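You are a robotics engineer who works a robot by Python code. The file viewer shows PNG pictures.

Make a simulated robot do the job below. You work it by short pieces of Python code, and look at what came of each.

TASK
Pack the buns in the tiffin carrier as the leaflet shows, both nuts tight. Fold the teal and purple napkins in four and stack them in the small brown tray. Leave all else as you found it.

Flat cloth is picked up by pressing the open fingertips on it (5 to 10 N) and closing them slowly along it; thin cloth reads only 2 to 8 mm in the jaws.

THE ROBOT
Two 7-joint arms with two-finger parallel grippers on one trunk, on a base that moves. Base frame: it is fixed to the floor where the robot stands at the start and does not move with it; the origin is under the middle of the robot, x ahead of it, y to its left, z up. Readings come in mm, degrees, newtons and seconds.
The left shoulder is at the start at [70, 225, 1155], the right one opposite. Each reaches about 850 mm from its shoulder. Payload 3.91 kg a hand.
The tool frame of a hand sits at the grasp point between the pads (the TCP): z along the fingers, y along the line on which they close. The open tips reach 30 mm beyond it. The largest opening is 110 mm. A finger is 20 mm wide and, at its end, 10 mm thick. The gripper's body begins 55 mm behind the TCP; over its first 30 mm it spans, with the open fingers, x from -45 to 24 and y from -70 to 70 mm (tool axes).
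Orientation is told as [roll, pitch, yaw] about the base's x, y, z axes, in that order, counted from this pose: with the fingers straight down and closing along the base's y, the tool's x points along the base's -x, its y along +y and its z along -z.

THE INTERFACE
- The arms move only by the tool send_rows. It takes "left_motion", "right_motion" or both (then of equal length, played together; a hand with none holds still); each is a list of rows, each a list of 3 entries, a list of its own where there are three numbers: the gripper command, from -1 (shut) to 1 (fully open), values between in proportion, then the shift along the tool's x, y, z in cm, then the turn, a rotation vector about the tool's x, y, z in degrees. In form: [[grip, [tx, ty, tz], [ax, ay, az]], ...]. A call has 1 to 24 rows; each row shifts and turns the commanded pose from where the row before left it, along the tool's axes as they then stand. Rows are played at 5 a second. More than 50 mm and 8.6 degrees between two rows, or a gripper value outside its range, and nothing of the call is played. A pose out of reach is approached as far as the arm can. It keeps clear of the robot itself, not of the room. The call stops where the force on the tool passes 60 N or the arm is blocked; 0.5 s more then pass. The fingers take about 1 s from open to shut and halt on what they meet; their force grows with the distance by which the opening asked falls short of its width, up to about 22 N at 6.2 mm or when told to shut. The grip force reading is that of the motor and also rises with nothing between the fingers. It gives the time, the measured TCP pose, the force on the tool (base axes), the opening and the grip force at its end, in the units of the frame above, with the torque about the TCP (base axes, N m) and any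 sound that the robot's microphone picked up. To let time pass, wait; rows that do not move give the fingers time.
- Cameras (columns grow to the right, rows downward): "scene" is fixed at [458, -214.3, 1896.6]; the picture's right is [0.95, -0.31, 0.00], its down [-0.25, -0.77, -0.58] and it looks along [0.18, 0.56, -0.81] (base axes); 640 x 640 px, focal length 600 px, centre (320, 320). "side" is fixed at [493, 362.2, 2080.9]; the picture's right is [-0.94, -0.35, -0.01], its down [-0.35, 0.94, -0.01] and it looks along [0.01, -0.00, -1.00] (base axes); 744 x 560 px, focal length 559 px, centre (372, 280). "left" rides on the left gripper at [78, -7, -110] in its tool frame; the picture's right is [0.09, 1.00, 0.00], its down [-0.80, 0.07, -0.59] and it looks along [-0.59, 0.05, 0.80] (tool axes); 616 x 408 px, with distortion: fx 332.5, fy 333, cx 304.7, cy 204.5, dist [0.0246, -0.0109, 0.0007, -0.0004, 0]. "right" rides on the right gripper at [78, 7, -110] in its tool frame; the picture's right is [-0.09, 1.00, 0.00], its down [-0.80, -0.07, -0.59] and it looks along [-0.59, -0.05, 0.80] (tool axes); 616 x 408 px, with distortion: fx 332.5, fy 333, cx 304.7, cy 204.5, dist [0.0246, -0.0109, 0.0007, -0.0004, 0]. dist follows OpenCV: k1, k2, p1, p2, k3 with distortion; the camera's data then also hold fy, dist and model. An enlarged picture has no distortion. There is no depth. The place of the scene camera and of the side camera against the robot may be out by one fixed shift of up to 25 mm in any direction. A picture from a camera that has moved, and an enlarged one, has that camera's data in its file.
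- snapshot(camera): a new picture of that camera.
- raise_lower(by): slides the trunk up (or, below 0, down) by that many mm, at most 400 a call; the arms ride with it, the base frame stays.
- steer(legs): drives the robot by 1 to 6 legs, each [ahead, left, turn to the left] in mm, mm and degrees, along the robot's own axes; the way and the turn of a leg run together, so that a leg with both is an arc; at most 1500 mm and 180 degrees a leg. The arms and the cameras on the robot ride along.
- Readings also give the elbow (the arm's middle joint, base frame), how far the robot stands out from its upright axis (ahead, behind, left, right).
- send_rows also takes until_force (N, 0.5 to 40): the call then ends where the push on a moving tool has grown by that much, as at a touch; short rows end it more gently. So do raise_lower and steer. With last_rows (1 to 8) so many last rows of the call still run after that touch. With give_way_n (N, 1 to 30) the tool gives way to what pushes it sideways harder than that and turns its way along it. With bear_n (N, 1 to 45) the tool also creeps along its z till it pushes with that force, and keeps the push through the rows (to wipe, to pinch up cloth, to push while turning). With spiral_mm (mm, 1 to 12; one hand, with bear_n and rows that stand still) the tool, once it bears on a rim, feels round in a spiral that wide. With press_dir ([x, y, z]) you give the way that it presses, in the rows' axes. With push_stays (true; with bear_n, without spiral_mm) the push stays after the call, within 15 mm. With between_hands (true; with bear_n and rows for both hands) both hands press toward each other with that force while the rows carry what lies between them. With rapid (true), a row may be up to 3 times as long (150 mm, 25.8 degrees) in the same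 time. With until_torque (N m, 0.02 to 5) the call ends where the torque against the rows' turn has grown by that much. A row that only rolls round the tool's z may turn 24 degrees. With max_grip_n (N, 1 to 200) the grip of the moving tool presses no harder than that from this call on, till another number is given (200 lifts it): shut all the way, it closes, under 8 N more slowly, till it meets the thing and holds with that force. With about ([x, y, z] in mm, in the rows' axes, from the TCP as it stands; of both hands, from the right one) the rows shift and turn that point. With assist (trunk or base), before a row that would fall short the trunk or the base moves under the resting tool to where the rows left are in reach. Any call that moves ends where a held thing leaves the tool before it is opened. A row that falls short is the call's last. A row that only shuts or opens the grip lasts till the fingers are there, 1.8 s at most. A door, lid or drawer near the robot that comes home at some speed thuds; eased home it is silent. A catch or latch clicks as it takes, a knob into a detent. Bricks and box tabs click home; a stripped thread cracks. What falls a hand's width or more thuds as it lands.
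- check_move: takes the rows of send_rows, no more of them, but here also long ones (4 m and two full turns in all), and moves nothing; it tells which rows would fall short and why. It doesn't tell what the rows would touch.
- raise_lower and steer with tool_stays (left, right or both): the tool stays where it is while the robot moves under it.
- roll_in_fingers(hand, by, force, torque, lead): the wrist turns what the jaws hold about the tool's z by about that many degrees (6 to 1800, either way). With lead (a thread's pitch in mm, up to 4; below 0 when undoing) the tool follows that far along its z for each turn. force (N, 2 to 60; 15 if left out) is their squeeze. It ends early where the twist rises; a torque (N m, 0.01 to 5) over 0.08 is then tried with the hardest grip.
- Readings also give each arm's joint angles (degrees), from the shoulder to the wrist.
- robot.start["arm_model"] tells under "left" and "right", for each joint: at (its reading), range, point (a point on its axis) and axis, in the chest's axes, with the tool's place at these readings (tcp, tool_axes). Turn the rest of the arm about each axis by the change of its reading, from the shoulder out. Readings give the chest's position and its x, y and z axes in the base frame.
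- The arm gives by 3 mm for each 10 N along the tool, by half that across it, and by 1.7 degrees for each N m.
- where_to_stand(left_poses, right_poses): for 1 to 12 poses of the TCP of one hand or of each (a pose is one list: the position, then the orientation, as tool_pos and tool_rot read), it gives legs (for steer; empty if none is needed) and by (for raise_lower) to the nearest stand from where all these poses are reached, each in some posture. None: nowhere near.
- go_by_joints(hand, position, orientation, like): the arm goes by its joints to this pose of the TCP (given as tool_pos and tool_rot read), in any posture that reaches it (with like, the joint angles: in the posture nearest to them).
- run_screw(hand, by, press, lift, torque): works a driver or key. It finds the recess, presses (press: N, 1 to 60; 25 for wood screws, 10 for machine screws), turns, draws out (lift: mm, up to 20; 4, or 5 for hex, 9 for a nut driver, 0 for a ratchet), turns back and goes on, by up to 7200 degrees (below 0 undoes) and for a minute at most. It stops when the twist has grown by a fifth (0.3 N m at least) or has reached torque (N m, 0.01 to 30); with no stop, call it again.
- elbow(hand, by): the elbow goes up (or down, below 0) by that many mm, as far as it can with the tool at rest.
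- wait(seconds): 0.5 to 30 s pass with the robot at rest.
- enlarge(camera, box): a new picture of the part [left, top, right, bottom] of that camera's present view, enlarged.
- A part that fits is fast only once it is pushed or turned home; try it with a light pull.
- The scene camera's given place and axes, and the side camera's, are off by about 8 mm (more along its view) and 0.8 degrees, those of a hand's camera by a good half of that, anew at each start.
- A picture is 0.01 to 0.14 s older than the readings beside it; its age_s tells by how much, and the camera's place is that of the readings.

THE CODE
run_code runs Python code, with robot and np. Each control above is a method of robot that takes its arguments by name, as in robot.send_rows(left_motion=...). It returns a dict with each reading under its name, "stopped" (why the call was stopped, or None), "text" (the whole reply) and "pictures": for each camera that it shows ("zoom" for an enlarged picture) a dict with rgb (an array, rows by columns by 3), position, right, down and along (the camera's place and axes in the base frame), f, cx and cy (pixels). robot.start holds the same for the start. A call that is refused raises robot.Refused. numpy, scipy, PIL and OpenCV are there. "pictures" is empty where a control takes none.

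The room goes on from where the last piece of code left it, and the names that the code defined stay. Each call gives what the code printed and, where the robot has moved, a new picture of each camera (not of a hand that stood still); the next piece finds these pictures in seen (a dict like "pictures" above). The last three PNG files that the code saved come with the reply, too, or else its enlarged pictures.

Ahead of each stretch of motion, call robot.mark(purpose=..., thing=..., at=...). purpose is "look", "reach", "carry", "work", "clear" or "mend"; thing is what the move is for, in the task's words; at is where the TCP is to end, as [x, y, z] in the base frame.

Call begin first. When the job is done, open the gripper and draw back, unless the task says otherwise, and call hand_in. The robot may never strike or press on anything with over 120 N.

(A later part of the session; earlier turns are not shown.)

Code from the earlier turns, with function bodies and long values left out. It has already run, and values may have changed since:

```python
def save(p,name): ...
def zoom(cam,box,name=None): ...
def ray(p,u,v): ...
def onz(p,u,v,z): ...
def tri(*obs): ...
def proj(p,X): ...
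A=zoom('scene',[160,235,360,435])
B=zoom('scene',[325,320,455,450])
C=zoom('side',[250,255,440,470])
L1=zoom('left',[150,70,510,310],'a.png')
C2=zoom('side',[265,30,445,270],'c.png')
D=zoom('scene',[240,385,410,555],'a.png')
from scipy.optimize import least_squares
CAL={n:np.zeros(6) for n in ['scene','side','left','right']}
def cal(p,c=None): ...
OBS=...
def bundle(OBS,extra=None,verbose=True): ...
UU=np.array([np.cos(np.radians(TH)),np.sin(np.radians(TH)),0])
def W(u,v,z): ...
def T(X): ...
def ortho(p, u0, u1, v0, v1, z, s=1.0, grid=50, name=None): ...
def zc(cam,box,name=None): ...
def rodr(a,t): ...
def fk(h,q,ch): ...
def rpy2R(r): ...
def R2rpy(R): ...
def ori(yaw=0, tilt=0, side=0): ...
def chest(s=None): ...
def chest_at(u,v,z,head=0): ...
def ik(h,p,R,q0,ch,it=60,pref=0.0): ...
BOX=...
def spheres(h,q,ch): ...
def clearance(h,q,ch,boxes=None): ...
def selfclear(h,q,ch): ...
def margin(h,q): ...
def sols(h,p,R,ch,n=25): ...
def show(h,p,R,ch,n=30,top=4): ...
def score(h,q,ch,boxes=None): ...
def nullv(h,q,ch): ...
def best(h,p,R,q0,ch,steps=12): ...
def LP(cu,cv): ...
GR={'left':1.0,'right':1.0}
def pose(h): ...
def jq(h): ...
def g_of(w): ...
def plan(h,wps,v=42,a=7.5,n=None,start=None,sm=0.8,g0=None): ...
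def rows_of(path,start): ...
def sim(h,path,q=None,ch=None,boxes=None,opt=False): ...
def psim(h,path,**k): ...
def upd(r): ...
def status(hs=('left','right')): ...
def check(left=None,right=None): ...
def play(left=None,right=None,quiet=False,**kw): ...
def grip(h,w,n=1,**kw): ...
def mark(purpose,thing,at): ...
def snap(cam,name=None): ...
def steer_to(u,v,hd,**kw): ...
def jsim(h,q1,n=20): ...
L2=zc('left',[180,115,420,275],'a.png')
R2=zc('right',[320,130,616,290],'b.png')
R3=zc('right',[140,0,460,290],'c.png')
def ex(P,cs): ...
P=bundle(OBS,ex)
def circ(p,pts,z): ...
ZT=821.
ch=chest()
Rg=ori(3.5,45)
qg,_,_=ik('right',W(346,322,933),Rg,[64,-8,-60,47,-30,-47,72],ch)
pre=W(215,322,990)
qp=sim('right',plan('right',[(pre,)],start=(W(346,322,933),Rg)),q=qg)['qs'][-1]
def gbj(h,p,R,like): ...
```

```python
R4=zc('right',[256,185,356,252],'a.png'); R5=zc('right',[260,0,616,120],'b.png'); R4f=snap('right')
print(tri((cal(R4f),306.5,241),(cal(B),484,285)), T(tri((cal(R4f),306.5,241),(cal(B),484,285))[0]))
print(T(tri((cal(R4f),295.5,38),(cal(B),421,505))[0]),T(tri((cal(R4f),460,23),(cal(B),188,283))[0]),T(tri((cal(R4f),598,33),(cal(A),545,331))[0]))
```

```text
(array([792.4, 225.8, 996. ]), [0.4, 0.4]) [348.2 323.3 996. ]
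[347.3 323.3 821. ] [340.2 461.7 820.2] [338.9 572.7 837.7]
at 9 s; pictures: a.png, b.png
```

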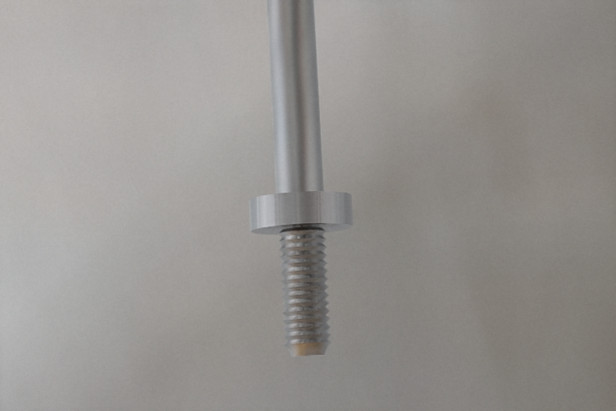

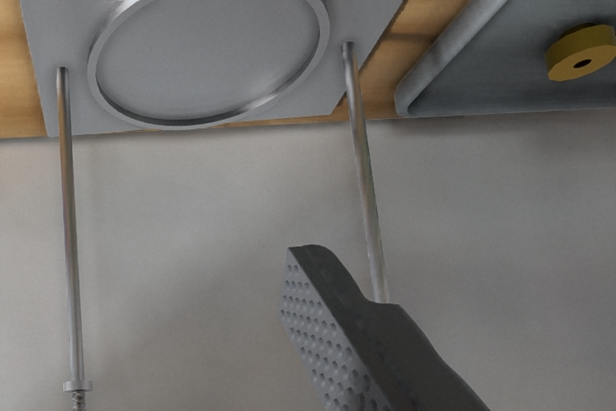

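```python
OBS['rodRb'].append((R5,62,69)); OBS['rodLb']=[(B,188,283),(R5,347.5,45)]; OBS['rodRt']=[(B,484,285),(R4,308,352)]; OBS['nutA'].append((R5,583,63))
def ex(P,cs):
    z=[P[n][2] for n in ['t1','t2','t3','p1','p2']]
    return list((np.array(z)-np.mean(z))/1.0)+[(P['holeN'][2]-P['holeF'][2])/.3,(P['pl1'][2]-P['pl2'][2])/.3,(P['pl1'][2]-P['rodRb'][2])/.7,(P['rodLb'][2]-P['rodRb'][2])/.5,(P['nutA'][2]-P['nutB'][2])/.3]+list((P['rodRt']-P['rodRb'])[:2]/.5)
P=bundle(OBS,ex,verbose=False)
for n in P: print(n,T(P[n]))
print(CAL)
rod=T(P['rodRt'])
pa=plan('right',[(W(rod[0]-35,rod[1],945),None,g_of(36)),(W(rod[0],rod[1],933),None,g_of(30),20)],v=35)
psim('right',pa); 
play(right=pa)
grip('right',0,2); status(['right'])
```

```text
knob [227.  714.4 848.4]
holeN [182.5 793.3 826.3]
holeF [319.1 787.8 826.4]
t1 [ 51.  272.7 817.1]
t2 [219.5 471.4 816.8]
t3 [ 46.2 444.3 817.1]
p1 [228.4 190.  817.2]
p2 [204.2   5.6 817.2]
pl1 [287.4 305.4 821.1]
pl2 [277.  468.6 821.1]
nutA [338.1 568.9 837.7]
nutB [338.  634.3 837.8]
rodRb [346.5 322.  821.3]
rodLb [338.6 458.6 821.4]
rodRt [346.6 322.1 995.4]
{'scene': array([ -0.5,   6.8, -16.9,   0.2,   0.1,  -0.4]), 'side': array([ 3.6, -7. , -9.1,  0.3,  0.2,  0.6]), 'left': array([ 0.3, -1.2,  0.3,  0.2,  0. , -0.5]), 'right': array([-0.6, -3.4,  7.2,  0.4,  0. , -0.8])}
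right 7 {'q': [65, -8, -58, 43, -29, -45, 70], 'clear': (58, 'shelf', 13, 5), 'margin': 15, 'err': np.float64(0.3)}
stopped: None ["right joints allow a turn about the tool's z of: [80.0, -330.0]"]
right T [346.9 321.7 933.7] rpy [  0.1 -44.9   3.4] w 30.2 gf 0.0 F [ 0.8 -2.1  0.9] M [0.14, -0.01, 0.18] q [63, -7, -56, 45, -29, -47, 68] (57, 'shelf', 13)
right width 5.8 gf 22.6 None
right T [346.6 323.5 933.9] rpy [ -0.  -44.8   3.7] w 5.8 gf 22.6 F [1.2 1.4 1.4] M [0.17, 0.16, 0.05] q [63, -7, -56, 45, -29, -47, 68] (57, 'shelf', 13)
at 12 s; pictures: scene, right, side
```

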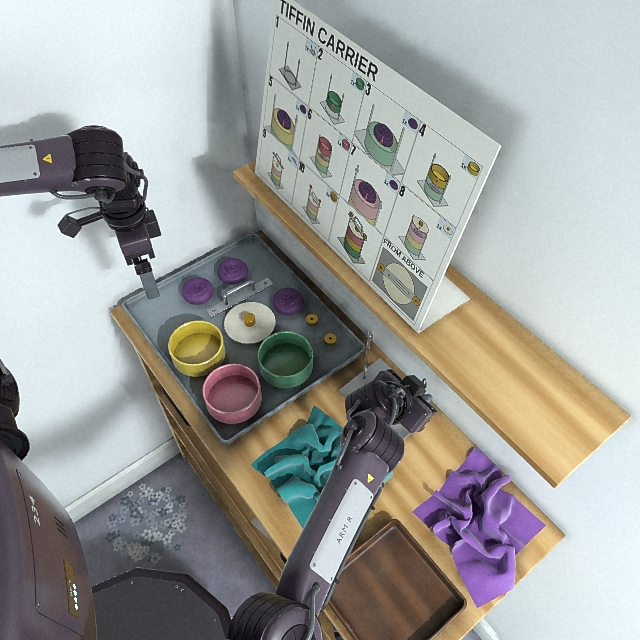

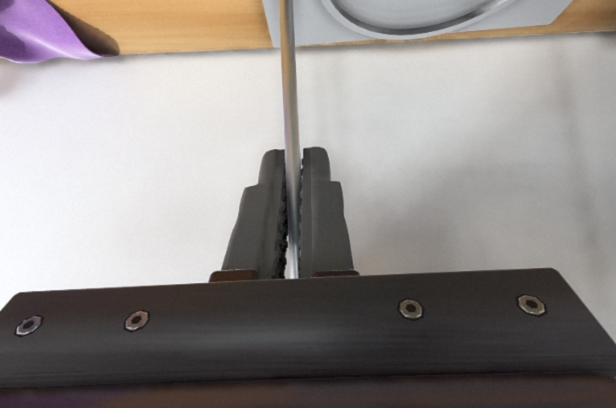

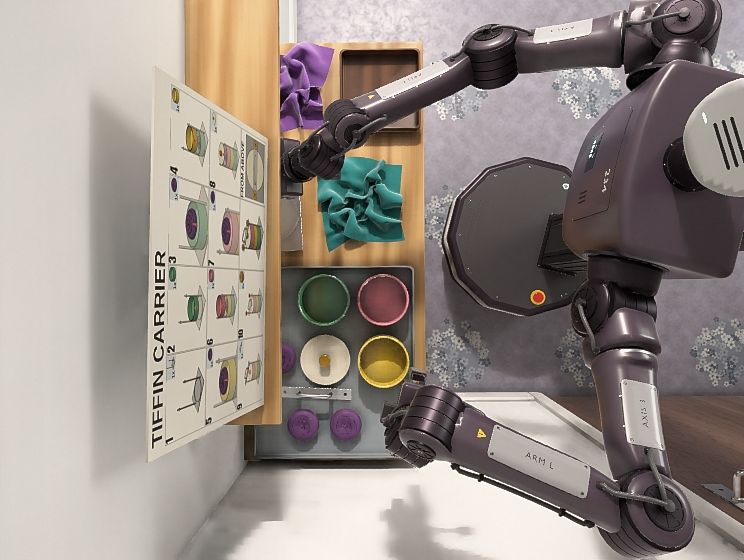

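```python
pre_lift=snap('right')
p,R=pose('right')
mark('carry','tiffin carrier frame',W(95,308,933))
r=play(right=plan('right',[(p+[0,0,22]-3*UU,)],v=6,sm=0.3),until_force=16)
print(r['text'])
```

```text
stopped: None ["right joints allow a turn about the tool's z of: [90.0, -330.0]"]
right T [343.5 321.5 954.8] rpy [ -0.4 -44.9   3.9] w 5.9 gf 22.2 F [-1.  -0.3 -6. ] M [-0.42, -0.04, 0.05] q [64, -6, -56, 48, -33, -49, 71] (38, 'shelf', 13)
t: 13.9
left_tool_pos: [371.6, 537.6, 1109.5]
left_tool_rot: [-0.1, 0.2, 5.9]
left_ft_force: [-2.0, -0.8, 1.7]
left_ft_torque: [0.17, -0.25, 0.14]
left_width: 110.1
left_gripper_force: 0.0
left_joint angles: [16.8, 125.1, -11.0, 112.5, -83.9, 34.0, 105.7]
left_elbow: [74.0, 508.0, 1378.0]
right_tool_pos: [788.6, 222.4, 954.8]
right_tool_rot: [-0.4, -44.9, 24.1]
right_ft_force: [-0.8, -0.6, -6.0]
right_ft_torque: [-0.38, -0.18, 0.05]
right_width: 5.9
right_gripper_force: 22.2
right_joint angles: [64.5, -5.7, -55.7, 48.5, -33.0, -49.3, 71.2]
right_elbow: [442.0, -109.0, 1093.0]
right joints allow a turn about the tool's z of: [90.0, -330.0]
trunk travel left (down, up): [-705.0, 235.0]
robot x, y, heading: [84.0, 33.8, 5.5]
stands out: [750.0, 260.0, 550.0, 280.0]
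chest position: [88.4, 37.4, 1210.3]
chest axes: [[0.9947, 0.1028, -0.0047], [-0.1028, 0.9947, -0.0026], [0.0044, 0.0031, 1.0]]
at 14 s; pictures: scene, right, side
```

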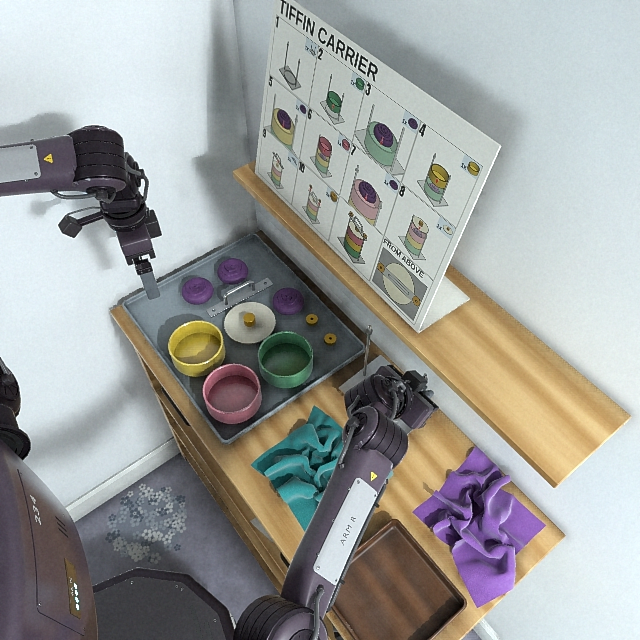

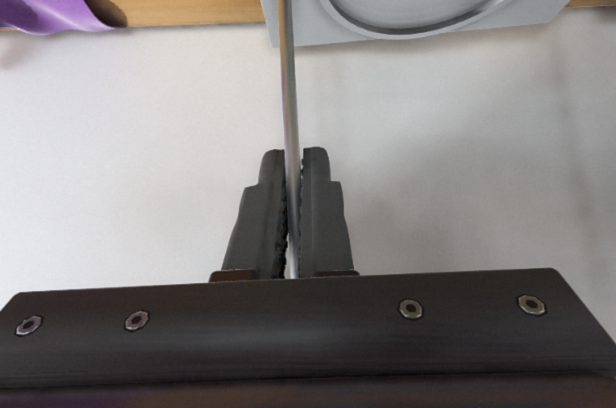

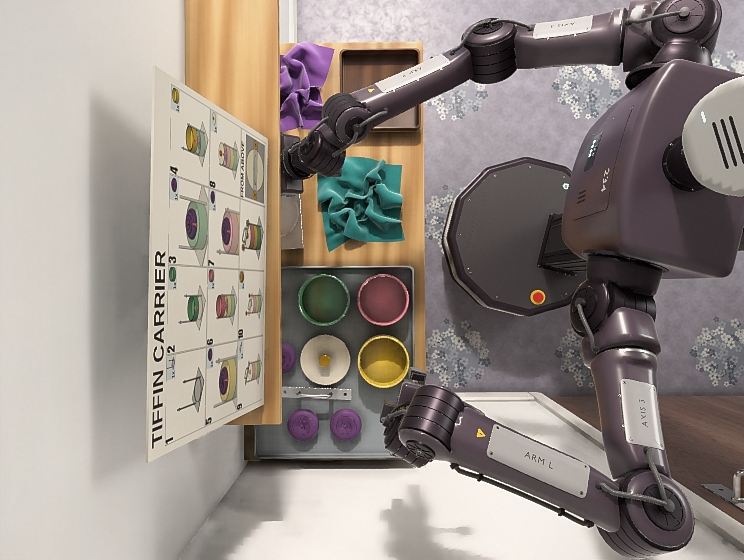

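```python
ZT=817.; BOX['table']=([0,0,0],[418,938,ZT]); BOX['shelf']=([258,-200,1178],[420,772,1202])
print('ridge',T(tri((cal(D),445,195),(cal(C2),287,402))[0]),tri((cal(D),445,195),(cal(C2),287,402))[1])
print('t4',T(tri((cal(D),578,335),(cal(C2),281,306),(cal(R3),321,288))[0]))
print('ridge2',T(tri((cal(D),395,197),(cal(C2),312,430))[0]))
ortho(C2,0,300,220,520,ZT+15,2.0,name='a.png')
paR=plan('right',[(W(325,312,988),),(W(250,200,1000),),(W(185,105,1003),)],v=35)
psim('right',paR)
Rl=ori(-15,30)
paL=plan('left',[(W(110,520,1010),ori(-15,15),g_of(70)),(W(170,385,915),Rl,g_of(45))])
s=psim('left',paL); s=psim('left',plan('left',[(W(205,370,850),),(W(385,370,855),)],start=paL[-1][:2]),q=s['qs'][-1])
check(left=paL,right=paR)
```

```text
ridge [241.1 359.  830.6] [0.1, 0.1]
t4 [248.2 265.  828.3]
ridge2 [222.2 381.8 811.8]
right 11 {'q': [42, 29, -26, 99, -73, -52, 88], 'clear': (27, 'shelf', 13, 1), 'margin': 11, 'err': np.float64(0.2)}
left 13 {'q': [-66, 147, 49, 112, -48, -19, 162], 'clear': (62, 'lwall', 3, 2), 'margin': 0, 'err': np.float64(14.5)}
left 9 {'q': [-66, 147, 36, 87, -24, -3, 144], 'clear': (19, 'shelf', 10, 8), 'margin': 0, 'err': np.float64(144.7)}
left hand would fall short: row 12, 13 (row 12: joint 1, 2 at its end (1 is at the shoulder); short by 5.0 mm and 0.0 degrees; another posture of the arm reaches the last pose; with assist the robot looks for a place from which the rows are in reach)
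at 14 s; pictures: scene, side, a.png
```

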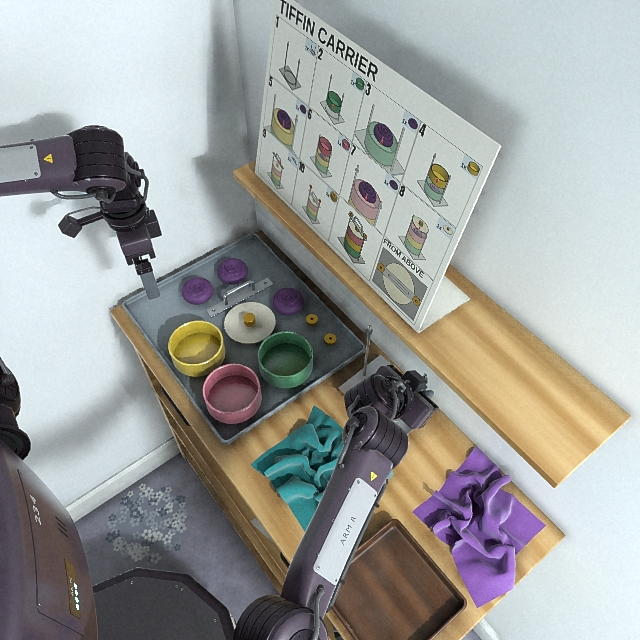

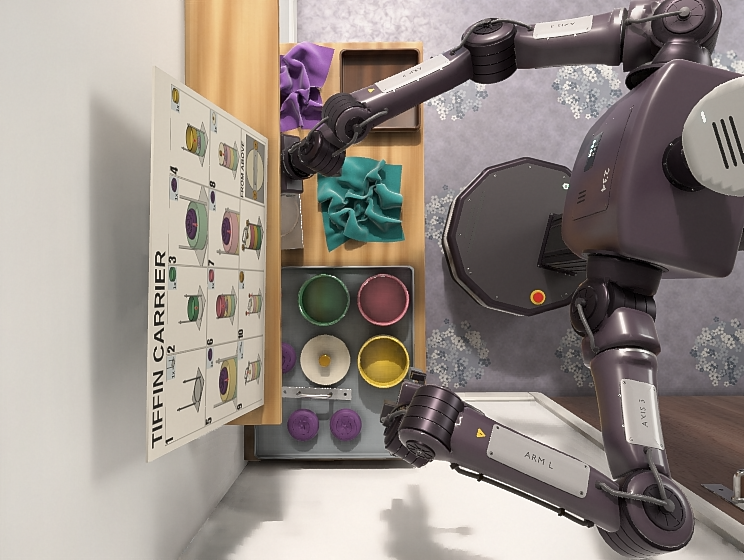

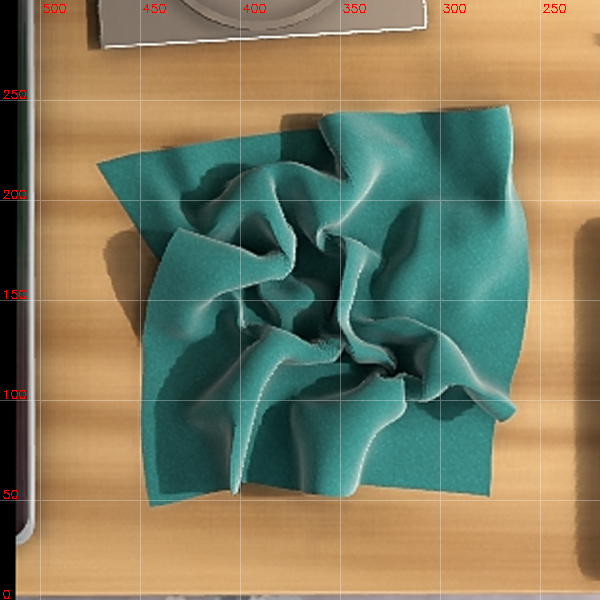

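```python
play(right=paR)
ch=chest(); Rl=ori(-15,30)
qg,s=best('left',W(385,355,850),Rl,[84,15,-106,43,-47,-7,120],ch); print(qg,s)
pre=W(190,358,905)
qp=sim('left',plan('left',[(W(220,352,850),),(pre,)],start=(W(385,355,850),Rl)),q=qg)['qs'][-1]; print(qp)
for o in jsim('left',qp,10): print(o)
```

```text
stopped: None ["right joints allow a turn about the tool's z of: [140.0, -290.0]"]
right T [ 184.3  104.9 1002.5] rpy [ -0.3 -44.9   3.9] w 5.9 gf 21.9 F [-0.5 -0.2 -5.4] M [-0.21, -0.01, 0.04] q [42, 29, -26, 100, -73, -52, 89] (112, 'shelf', 18)
[  81.8   10.5 -106.7   35.2  -46.    -4.2  118.2] 45
[  88.3   34.7 -100.5   99.5  -64.2  -29.9  149.6]
([57.0, 760.0, 1112.0], (70, 'lwall', 3), 254)
([71.0, 765.0, 1063.0], (43, 'lwall', 3), 285)
([88.0, 748.0, 1012.0], (28, 'lwall', 3), 303)
([109.0, 710.0, 966.0], (27, 'lwall', 3), 294)
([129.0, 655.0, 929.0], (38, 'lwall', 3), 272)
([147.0, 591.0, 904.0], (61, 'lwall', 3), 251)
([161.0, 524.0, 890.0], (75, 'shelf', 10), 238)
([171.0, 460.0, 887.0], (74, 'shelf', 10), 235)
([180.0, 404.0, 892.0], (81, 'shelf', 10), 230)
([190.0, 358.0, 905.0], (97, 'shelf', 10), 216)
at 16 s; pictures: scene, right, side
```

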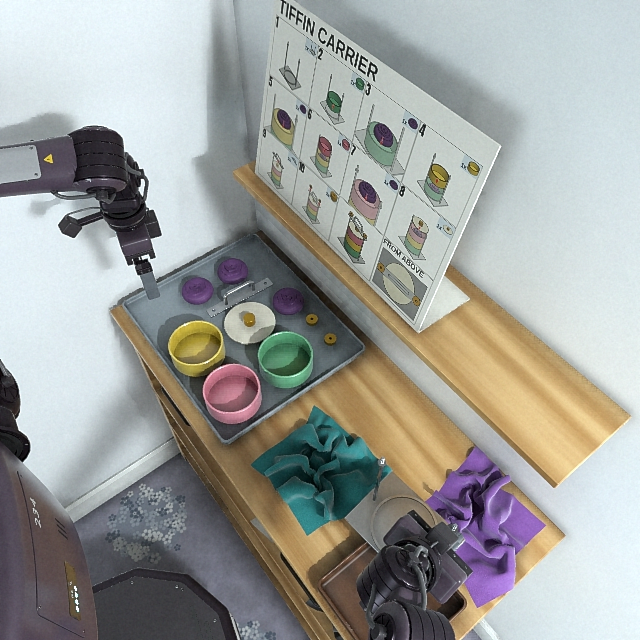

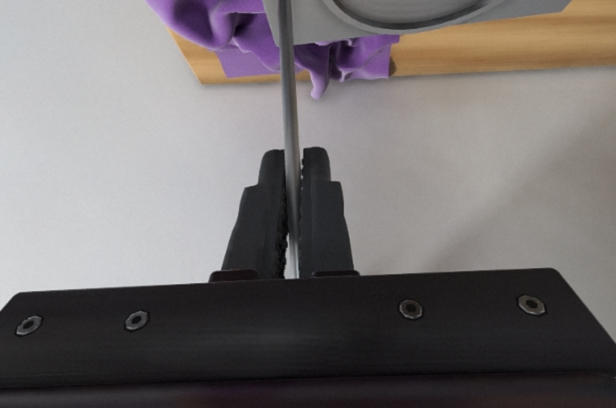

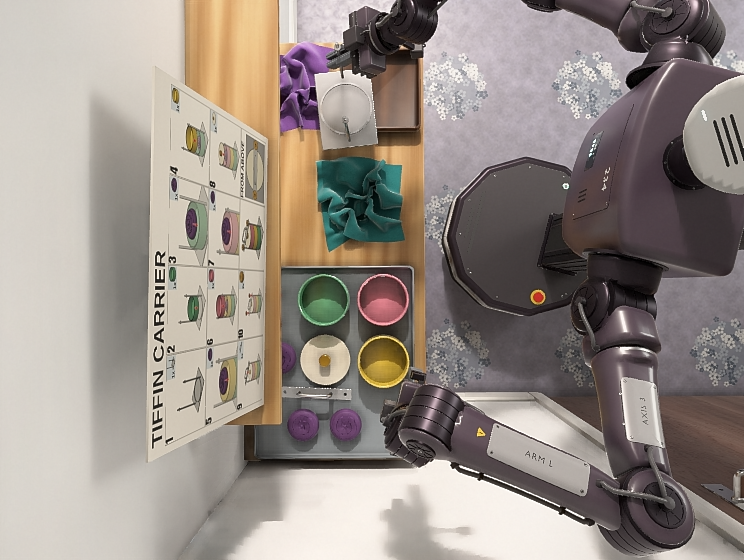

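```python
pre=W(150,420,985); Rp=ori(-20,20)
qp2,ep,er=ik('left',pre,Rp,[115,35,-115,105,-60,-10,150],ch); print(qp2,ep)
js=jsim('left',qp2,10)
for o in js: print(o)
pa=plan('left',[(W(205,352,890),Rl,g_of(45)),(W(220,352,852),)],start=(pre,Rp))
s=psim('left',pa,q=qp2); s=psim('left',plan('left',[(W(385,355,852),)],start=pa[-1][:2]),q=s['qs'][-1])
```

```text
[ 115.6   42.8 -116.3  112.9  -65.8   -3.9  152.8] 0.07457820483460668
([57.0, 760.0, 1112.0], (70, 'lwall', 3), 254)
([61.0, 757.0, 1070.0], (42, 'lwall', 3), 282)
([72.0, 730.0, 1029.0], (27, 'lwall', 3), 295)
([88.0, 683.0, 996.0], (24, 'lwall', 3), 274)
([103.0, 623.0, 975.0], (33, 'lwall', 3), 250)
([114.0, 559.0, 966.0], (52, 'lwall', 3), 227)
([120.0, 501.0, 964.0], (79, 'lwall', 3), 212)
([125.0, 456.0, 967.0], (98, 'shelf', 10), 205)
([133.0, 428.0, 973.0], (109, 'shelf', 10), 205)
([150.0, 420.0, 985.0], (104, 'shelf', 18), 198)
left 7 {'q': [96, 25, -123, 90, -46, -21, 152], 'clear': (68, 'table', 15, 6), 'margin': 17, 'err': np.float64(0.1)}
left 7 {'q': [87, 9, -125, 39, -40, 6, 133], 'clear': (20, 'back', 16, 6), 'margin': 21, 'err': np.float64(0.2)}
at 16 s; pictures: none, as the robot has not moved
```

```python
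mark('reach','teal napkin',W(220,352,849))
gbj('left',pre,Rp,qp2)
pa=plan('left',[(W(205,352,890),Rl,g_of(45)),(W(220,352,862),None,None,25)])
psim('left',pa); play(left=pa)
```

```text
None 20.4
left T [152.  419.8 983.8] rpy [ -0.1 -19.9 -19.8] w 110.1 gf 0.0 F [0.5 1.9 0.3] M [-0.2, 0.07, -0.14] q [113, 44, -112, 113, -68, -6, 152] (104, 'shelf', 18)
left 7 {'q': [95, 27, -119, 91, -49, -22, 151], 'clear': (78, 'table', 15, 6), 'margin': 17, 'err': np.float64(0.3)}
stopped: None ["left joints allow a turn about the tool's z of: [340.0, -200.0]"]
left T [218.7 352.3 863.1] rpy [ -0.  -29.8 -15. ] w 45.0 gf 0.0 F [-1.6  2.1 -1.4] M [-0.2, -0.26, -0.03] q [96, 28, -118, 92, -50, -23, 151] (82, 'table', 15)
at 23 s; pictures: scene, left, side
```

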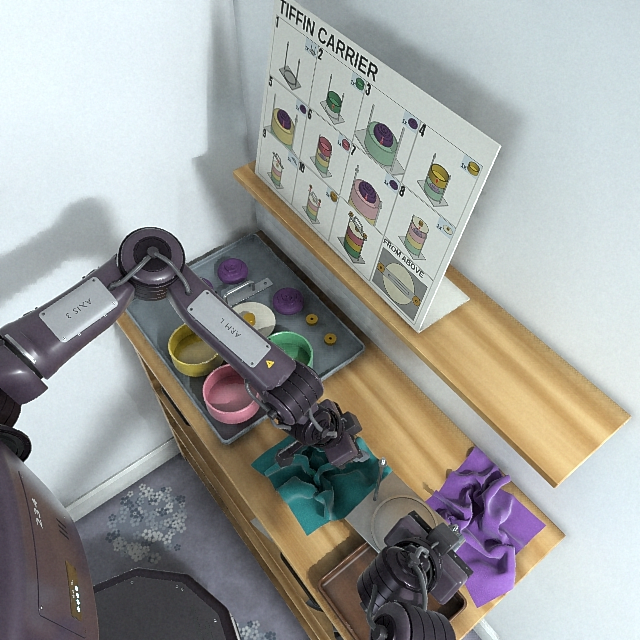

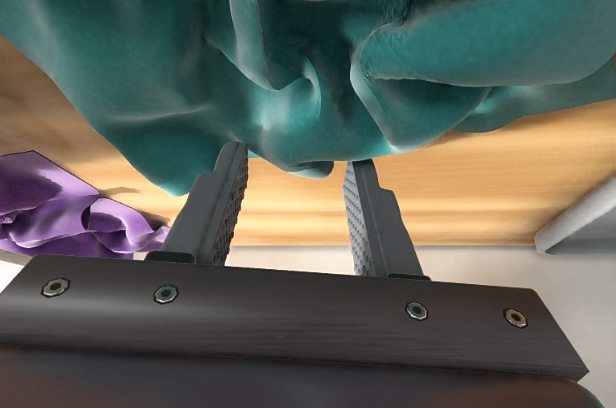

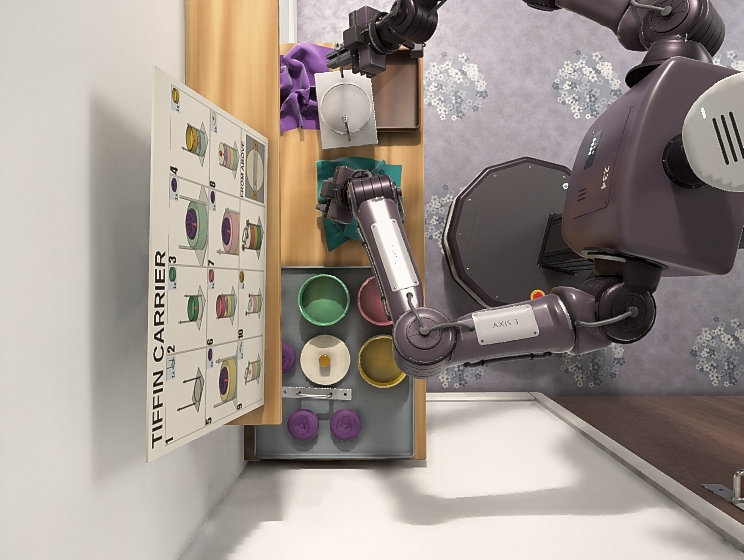

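```python
pa=plan('left',[(W(205,355,856),None,None,10),(W(205,355,838),None,None,4)],sm=0.2)
r=play(left=pa,until_force=6)
p,R=pose('left'); print('lowest tip z',min((p+R@np.array([x,0,30]))[2] for x in (-10,10)))
```

```text
stopped: stopped in row 5 (left hand): the force on the tool changed by as much as was asked; the commanded pose now lies on the row's line, as far along as the tool got ["left joints allow a turn about the tool's z of: [340.0, -200.0]", "stopped in row 5 (left hand): the force on the tool changed by as much as was asked; the commanded pose now lies on the row's line, as far along as the tool got"]
left T [205.2 354.7 852.3] rpy [ -0.  -29.8 -15. ] w 45.0 gf 0.2 F [-0.2 -2.4  1.4] M [0.25, 0.13, 0.06] q [92, 29, -116, 94, -51, -27, 150] (71, 'table', 15)
lowest tip z 821.2972967886566
at 25 s; pictures: scene, left, side
```

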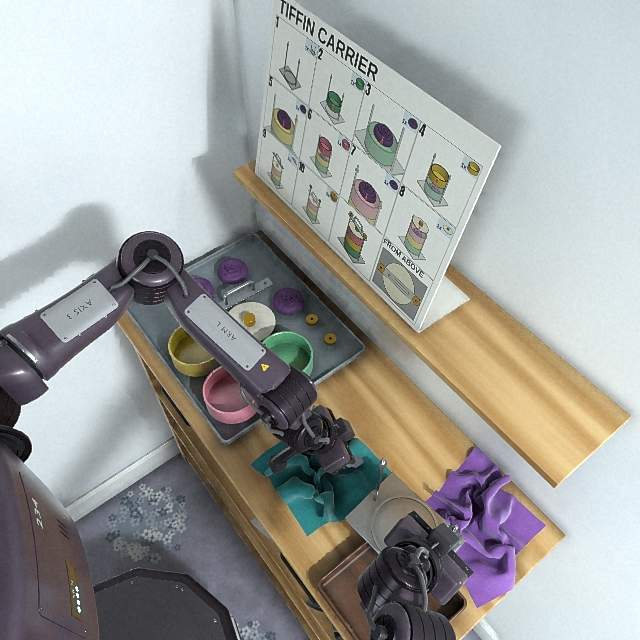

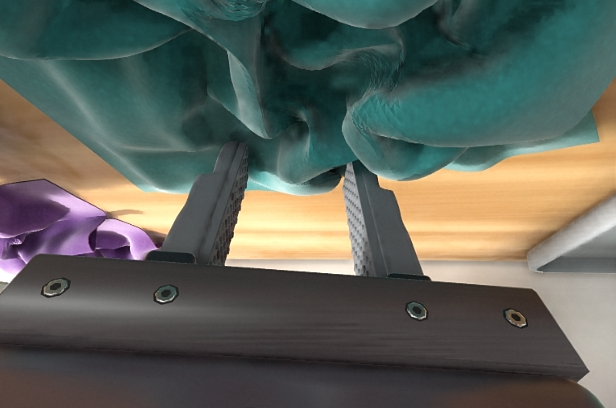

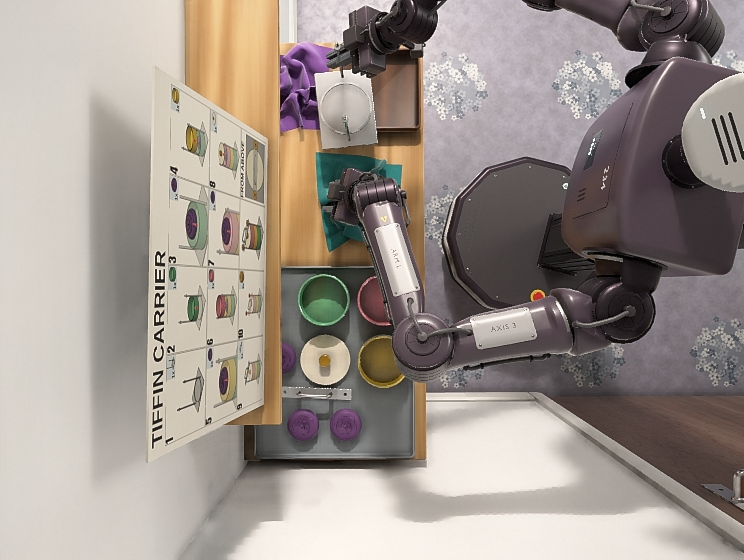

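```python
def close_slow(hs,n=5,w=0,**kw):
    a={}
    for h in hs:
        a[h+'_motion']=[[float(g),[0,0,0],[0,0,0]] for g in np.linspace(GR[h],g_of(w),n+1)[1:]]+[[g_of(w),[0,0,0],[0,0,0]]]; GR[h]=g_of(w)
    r=upd(robot.send_rows(**a,**kw)); print(r['stopped']); status(hs); return r
close_slow(['left'],5)
```

```text
None
left T [205.2 354.9 852.6] rpy [  0.3 -30.  -15.2] w 2.2 gf 9.3 F [ 0.8 -0.6  1.3] M [-0.02, 0.12, -0.22] q [92, 29, -116, 94, -51, -27, 150] (71, 'table', 15)
at 28 s; pictures: scene, left, side
```

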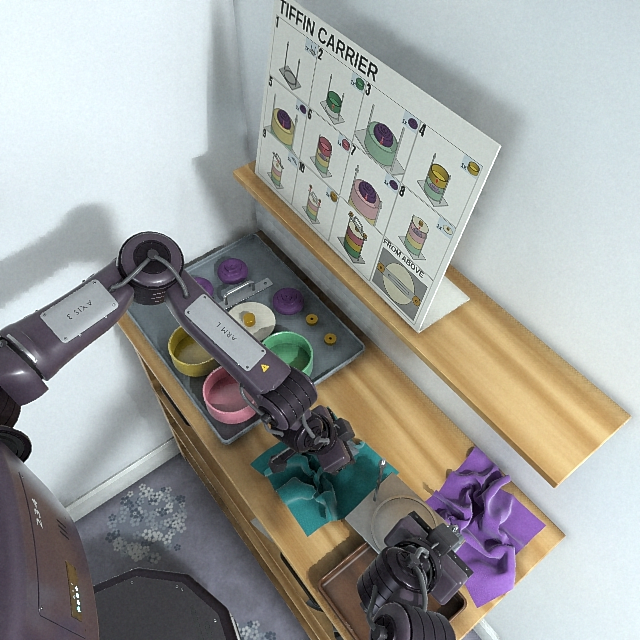

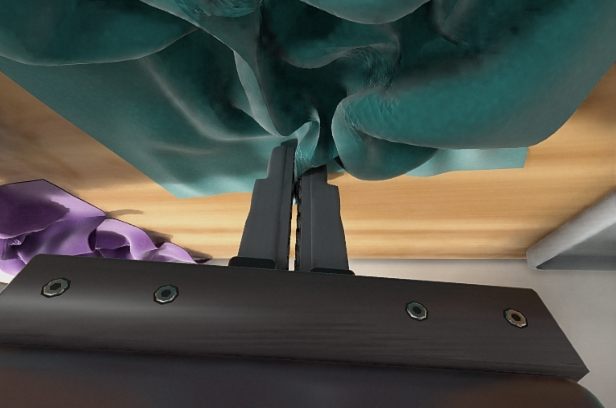

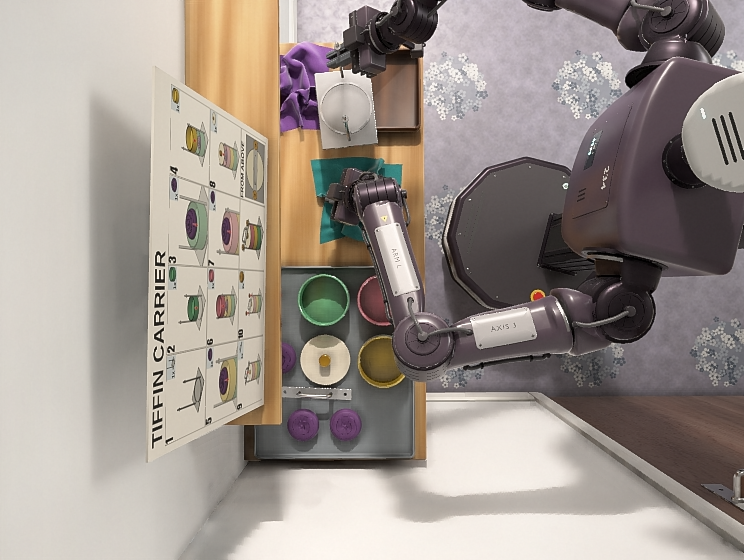

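```python
mark('carry','teal napkin',W(365,362,856))
pa=plan('left',[(W(225,356,860),),(W(365,362,858),)],v=24); psim('left',pa); play(left=pa)
ortho(snap('scene'),-20,440,180,540,ZT,1.6,name='a.png')
```

```text
left 9 {'q': [88, 16, -117, 51, -44, -4, 130], 'clear': (37, 'shelf', 10, 7), 'margin': 23, 'err': np.float64(0.5)}
stopped: None ["left joints allow a turn about the tool's z of: [320.0, -200.0]"]
left T [364.8 361.9 857.5] rpy [  0.  -30.1 -15.1] w 2.2 gf 9.3 F [ 0.8 -2.4  1.4] M [0.17, 0.16, 0.01] q [89, 17, -117, 53, -44, -4, 130] (35, 'shelf', 10)
at 30 s; pictures: scene, left, side, a.png
```

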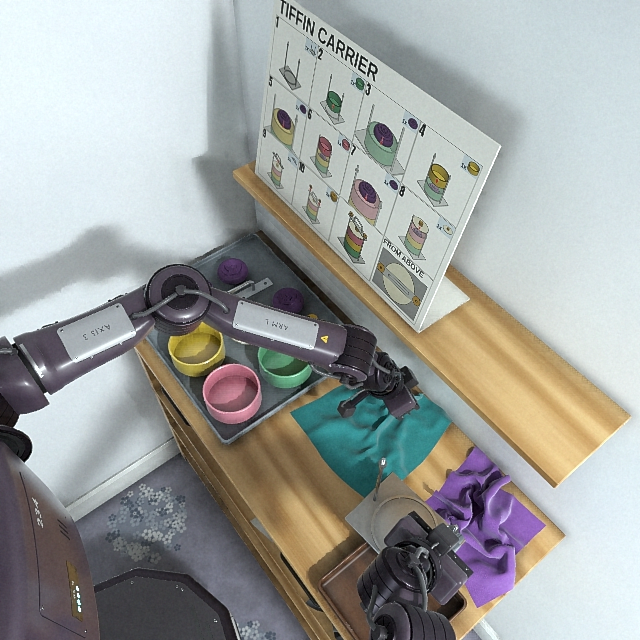

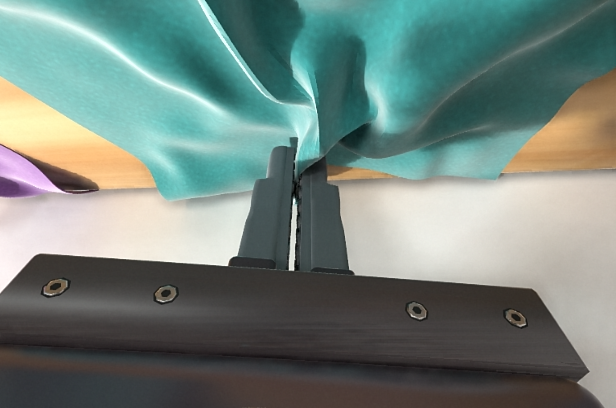

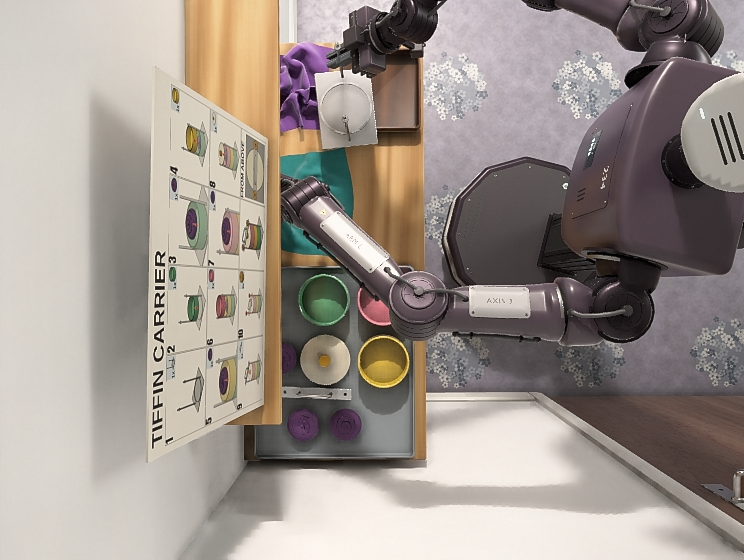

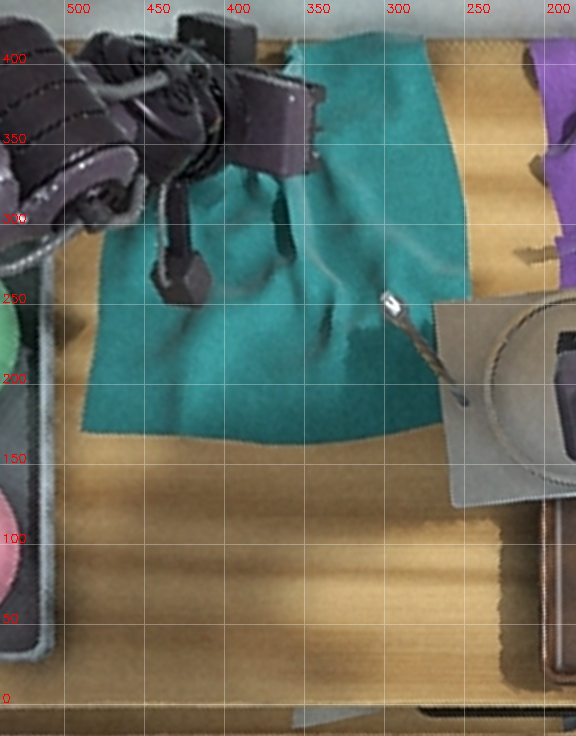

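```python
def circle3(obs,x0,fixr=None,fixz=None):
    # obs: [(picture,[(u,v),...]),...] points on one level circle; x=(u,v,z,r) in table axes
    def f(x):
        r=[]
        for p,pts in obs:
            c=cal(p); a=np.linspace(0,2*np.pi,720); X=W(x[0],x[1],x[2])+x[3]*np.c_[np.cos(a),np.sin(a),0*a]; uv=proj(c,X)
            for q in pts:
                d=np.linalg.norm(uv-q,axis=1); i=int(np.argmin(d[:-1])); t=uv[i+1]-uv[i]; t/=np.linalg.norm(t); r.append(((q[0]-uv[i][0])*t[1]-(q[1]-uv[i][1])*t[0])/p.get('sig',1))
        if fixr: r.append((x[3]-fixr)*20)
        if fixz: r.append((x[2]-fixz)*20)
        return r
    s=least_squares(f,x0,loss='soft_l1',diff_step=1e-4); return s.x,round(float(np.sqrt(np.mean(np.square(s.fun)))),2)
print('green',circle3([(A,[(314,385),(402,309),(490,385),(400,461)]),(C,[(250,117),(316,50),(382,117),(316,184)]),(L2,[(0,165),(128,270),(30,337)]),(R2,[(402,85),(480,141)])],[226,578,868,56]))
print('yellow',circle3([(A,[(26,350),(114,274),(203,345),(114,422)]),(L1,[(214,155),(310,71),(407,150),(312,239)]),(C,[(405,279),(539,279),(472,346)])],[96,715,868,56]))
print('pink',circle3([(A,[(137,492),(229,412),(321,488),(229,569)]),(C,[(404,118),(538,118),(471,185)]),(L1,[(100,131),(187,210),(105,281)])],[96,580,868,56]))
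print('lid',circle3([(A,[(205,283),(288,213),(370,280),(288,347)]),(L2,[(179,175),(284,264),(387,178)]),(C,[(256,273),(386,273),(321,338),(321,208)])],[226,714,830,56]))
def rim(c,yaw,z,r=54.7): a=np.radians(yaw); return W(c[0]+r*np.sin(a),c[1]-r*np.cos(a),z)
paL=plan('left',[(W(362,362,862),None,g_of(45),42,2.5),(W(320,385,905),None,None),(W(215,490,950),ori(-30,5),g_of(34)),(rim((226.5,578),-30,920),ori(-30))])
psim('left',paL)
paR=plan('right',[(W(110,200,1000),ori(2,45)),(W(88,297,985),ori(0.6,45)),(W(88,297,943),None,None,20)],v=30)
psim('right',paR); check(left=paL,right=paR)
```

```text
green (array([226.9, 577.6, 870.6,  55.9]), 1.36)
yellow (array([ 97. , 714.1, 869.3,  56.5]), 1.24)
pink (array([ 97.1, 579. , 870.7,  56.2]), 0.8)
lid (array([226.9, 714.3, 831.5,  56.2]), 0.71)
left 12 {'q': [107, 45, -120, 88, -72, 12, 116], 'clear': (-1, 'shelf', 10, 5), 'margin': 12, 'err': np.float64(0.1)}
right 12 {'q': [75, 20, -86, 112, -77, -57, 156], 'clear': (115, 'shelf', 18, 0), 'margin': 0, 'err': np.float64(0.4)}
every row is in reach
at 30 s; pictures: scene, side
```

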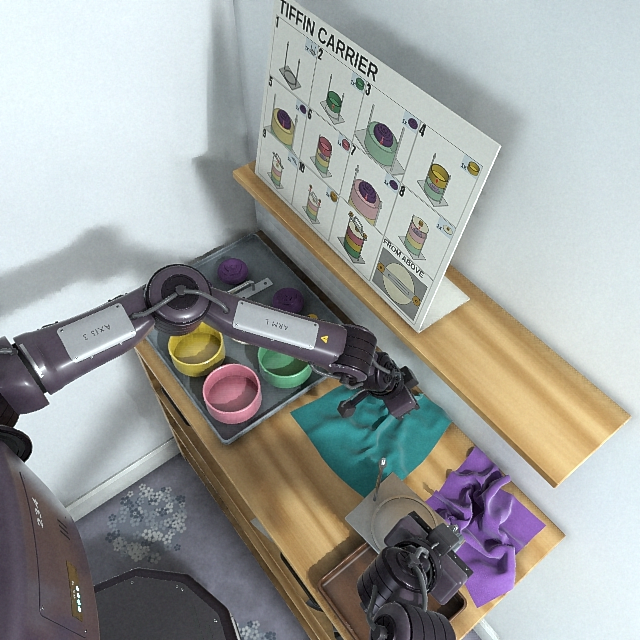

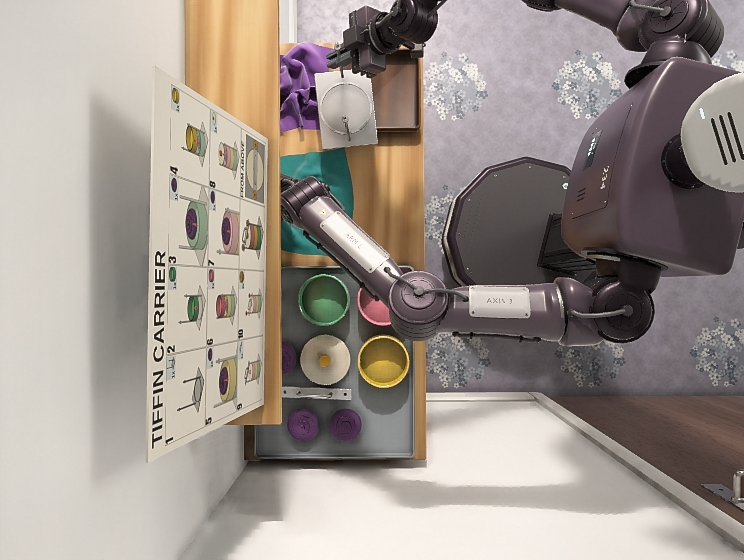

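```python
GREEN=(226.9,577.8); YEL=(97,714.2); PINK=(97.1,579.2); ZRIM=870.3
paL=plan('left',[(W(362,362,860),None,g_of(45),42,2.5),(W(310,368,885),None,None),(W(205,410,915),ori(-22,22),None),(W(190,490,935),ori(-30,3),g_of(34)),(rim(GREEN,-30,922),ori(-30))])
s=psim('left',paL)
if s['clear'][0]>20:
    mark('clear','teal napkin',rim(GREEN,-30,922)); play(left=paL)
    mark('carry','tiffin carrier frame',W(88,297,934)); play(right=paR)
    r=play(right=plan('right',[(W(88,297,926),)],v=3,sm=0.2),until_force=7)
```

```text
left 13 {'q': [107, 45, -120, 88, -73, 12, 116], 'clear': (8, 'shelf', 10, 12), 'margin': 11, 'err': np.float64(0.2)}
at 30 s; pictures: none, as the robot has not moved
```

```python
ch=chest()
def rep(h,p,R,seed,ch):
    q,ep,er=ik(h,p,R,seed,ch); 
    q2,s=best(h,p,R,seed,ch)
    f=lambda q:(np.round(q).astype(int).tolist(),round(margin(h,q)),clearance(h,q,ch))
    print('    ',f(q),round(ep),'|',f(q2),round(s))
sd0=[107,45,-120,88,-73,12,116]
for y in (-45,-60,-75):
    for z in (880,930):
        print('green',y,z); rep('left',rim(GREEN,y,z),ori(y),sd0,ch)
for n,c,y,tl,z in [('bun3',(322,705),-20,0,853),('bun3',(322,705),-20,15,853),('bun2',(277,860),-20,0,853),('lid',(227,714),-30,0,865),('bar',(250,790),-2,0,872),('nutA',(338,569),-20,0,853),('nutB',(338,634),-20,0,853),('nutB',(338,634),-20,0,875)]:
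    print(n,y,tl,z); rep('left',W(*c,z),ori(y,tl),sd0,ch); rep('left',W(*c,z),ori(y,tl),[60,0,-10,30,0,-85,0],ch)
```

```text
green -45 880
     ([104, 46, -123, 90, -67, 10, 102], 17, (23, 'shelf', 10)) 0 | ([108, 44, -129, 90, -63, 12, 104], 18, (26, 'shelf', 10)) 51
green -45 930
     ([110, 47, -122, 92, -73, 13, 102], 11, (20, 'shelf', 10)) 0 | ([115, 45, -130, 93, -67, 16, 104], 17, (24, 'shelf', 10)) 49
green -60 880
     ([106, 48, -126, 93, -66, 10, 87], 18, (31, 'shelf', 10)) 0 | ([107, 48, -128, 93, -64, 10, 88], 19, (32, 'shelf', 10)) 57
green -60 930
     ([112, 50, -124, 95, -72, 13, 87], 12, (28, 'shelf', 10)) 0 | ([116, 48, -130, 95, -68, 15, 89], 16, (31, 'shelf', 10)) 48
green -75 880
     ([108, 50, -128, 94, -65, 10, 72], 19, (36, 'shelf', 10)) 0 | ([108, 50, -128, 94, -65, 10, 72], 19, (36, 'shelf', 10)) 56
green -75 930
     ([114, 52, -127, 97, -71, 13, 72], 13, (34, 'shelf', 10)) 0 | ([117, 50, -131, 97, -69, 14, 73], 15, (35, 'shelf', 10)) 46
bun3 -20 0 853
     ([88, 31, -134, 26, -64, 39, 89], 13, (17, 'shelf', 10)) 0 | ([85, 29, -130, 19, -68, 37, 84], 16, (16, 'shelf', 10)) 41
     ([44, 19, 21, 50, -11, -97, -23], 18, (36, 'back', 18)) 0 | ([49, 24, 23, 39, -47, -94, 9], 21, (36, 'back', 18)) 61
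bun3 -20 15 853
     ([95, 52, -124, 58, -49, 17, 98], 23, (20, 'shelf', 10)) 0 | ([95, 52, -124, 58, -49, 17, 98], 23, (20, 'shelf', 10)) 45
     ([36, 12, 33, 65, -11, -90, -28], 25, (59, 'back', 16)) 0 | ([39, 20, 33, 56, -54, -86, 11], 29, (59, 'back', 16)) 84
bun2 -20 0 853
     ([85, 43, -141, 20, -60, 48, 77], 6, (34, 'lwall', 16)) 0 | ([83, 41, -139, 15, -62, 49, 74], 8, (34, 'lwall', 16)) 23
     ([41, 31, 32, 45, -14, -95, -36], 20, (34, 'lwall', 16)) 0 | ([41, 31, 32, 45, -14, -95, -36], 20, (34, 'lwall', 16)) 59
lid -30 0 865
     ([104, 58, -129, 73, -65, 15, 90], 18, (8, 'shelf', 10)) 0 | ([106, 57, -133, 73, -63, 17, 91], 14, (9, 'shelf', 10)) 34
     ([26, 11, 30, 82, -11, -110, -37], 5, (82, 'shelf', 13)) 0 | ([25, 13, 27, 82, -2, -110, -44], 5, (82, 'shelf', 13)) 16
bar -2 0 872
     ([100, 57, -128, 55, -67, 21, 103], 17, (-5, 'shelf', 10)) 0 | ([91, 59, -111, 52, -74, 13, 97], 10, (-2, 'shelf', 9)) 23
     ([31, 20, 32, 69, -3, -106, -21], 9, (72, 'shelf', 13)) 0 | ([31, 20, 32, 69, -3, -106, -21], 9, (72, 'shelf', 13)) 27
nutA -20 0 853
     ([86, 14, -137, 19, -65, 43, 100], 10, (19, 'shelf', 7)) 0 | ([85, 14, -136, 17, -66, 43, 99], 11, (19, 'shelf', 10)) 32
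     ([47, 10, 10, 48, -7, -96, -12], 19, (20, 'back', 18)) 0 | ([47, 10, 10, 48, -7, -96, -12], 19, (20, 'back', 18)) 45
nutB -20 0 853
     ([86, 20, -138, 18, -64, 45, 95], 9, (19, 'shelf', 7)) 0 | ([85, 19, -138, 16, -65, 45, 94], 9, (20, 'back', 18)) 27
     ([47, 14, 15, 47, -9, -96, -17], 19, (19, 'back', 18)) 0 | ([47, 15, 15, 47, -14, -96, -13], 19, (20, 'back', 18)) 45
nutB -20 0 875
     ([89, 22, -136, 21, -67, 42, 93], 11, (-3, 'shelf', 10)) 0 | ([84, 17, -137, 10, -71, 46, 88], 8, (-1, 'shelf', 10)) 24
     ([48, 14, 15, 50, -9, -99, -17], 16, (19, 'back', 18)) 0 | ([48, 14, 16, 50, -13, -99, -14], 16, (20, 'back', 18)) 45
at 30 s; pictures: none, as the robot has not moved
```

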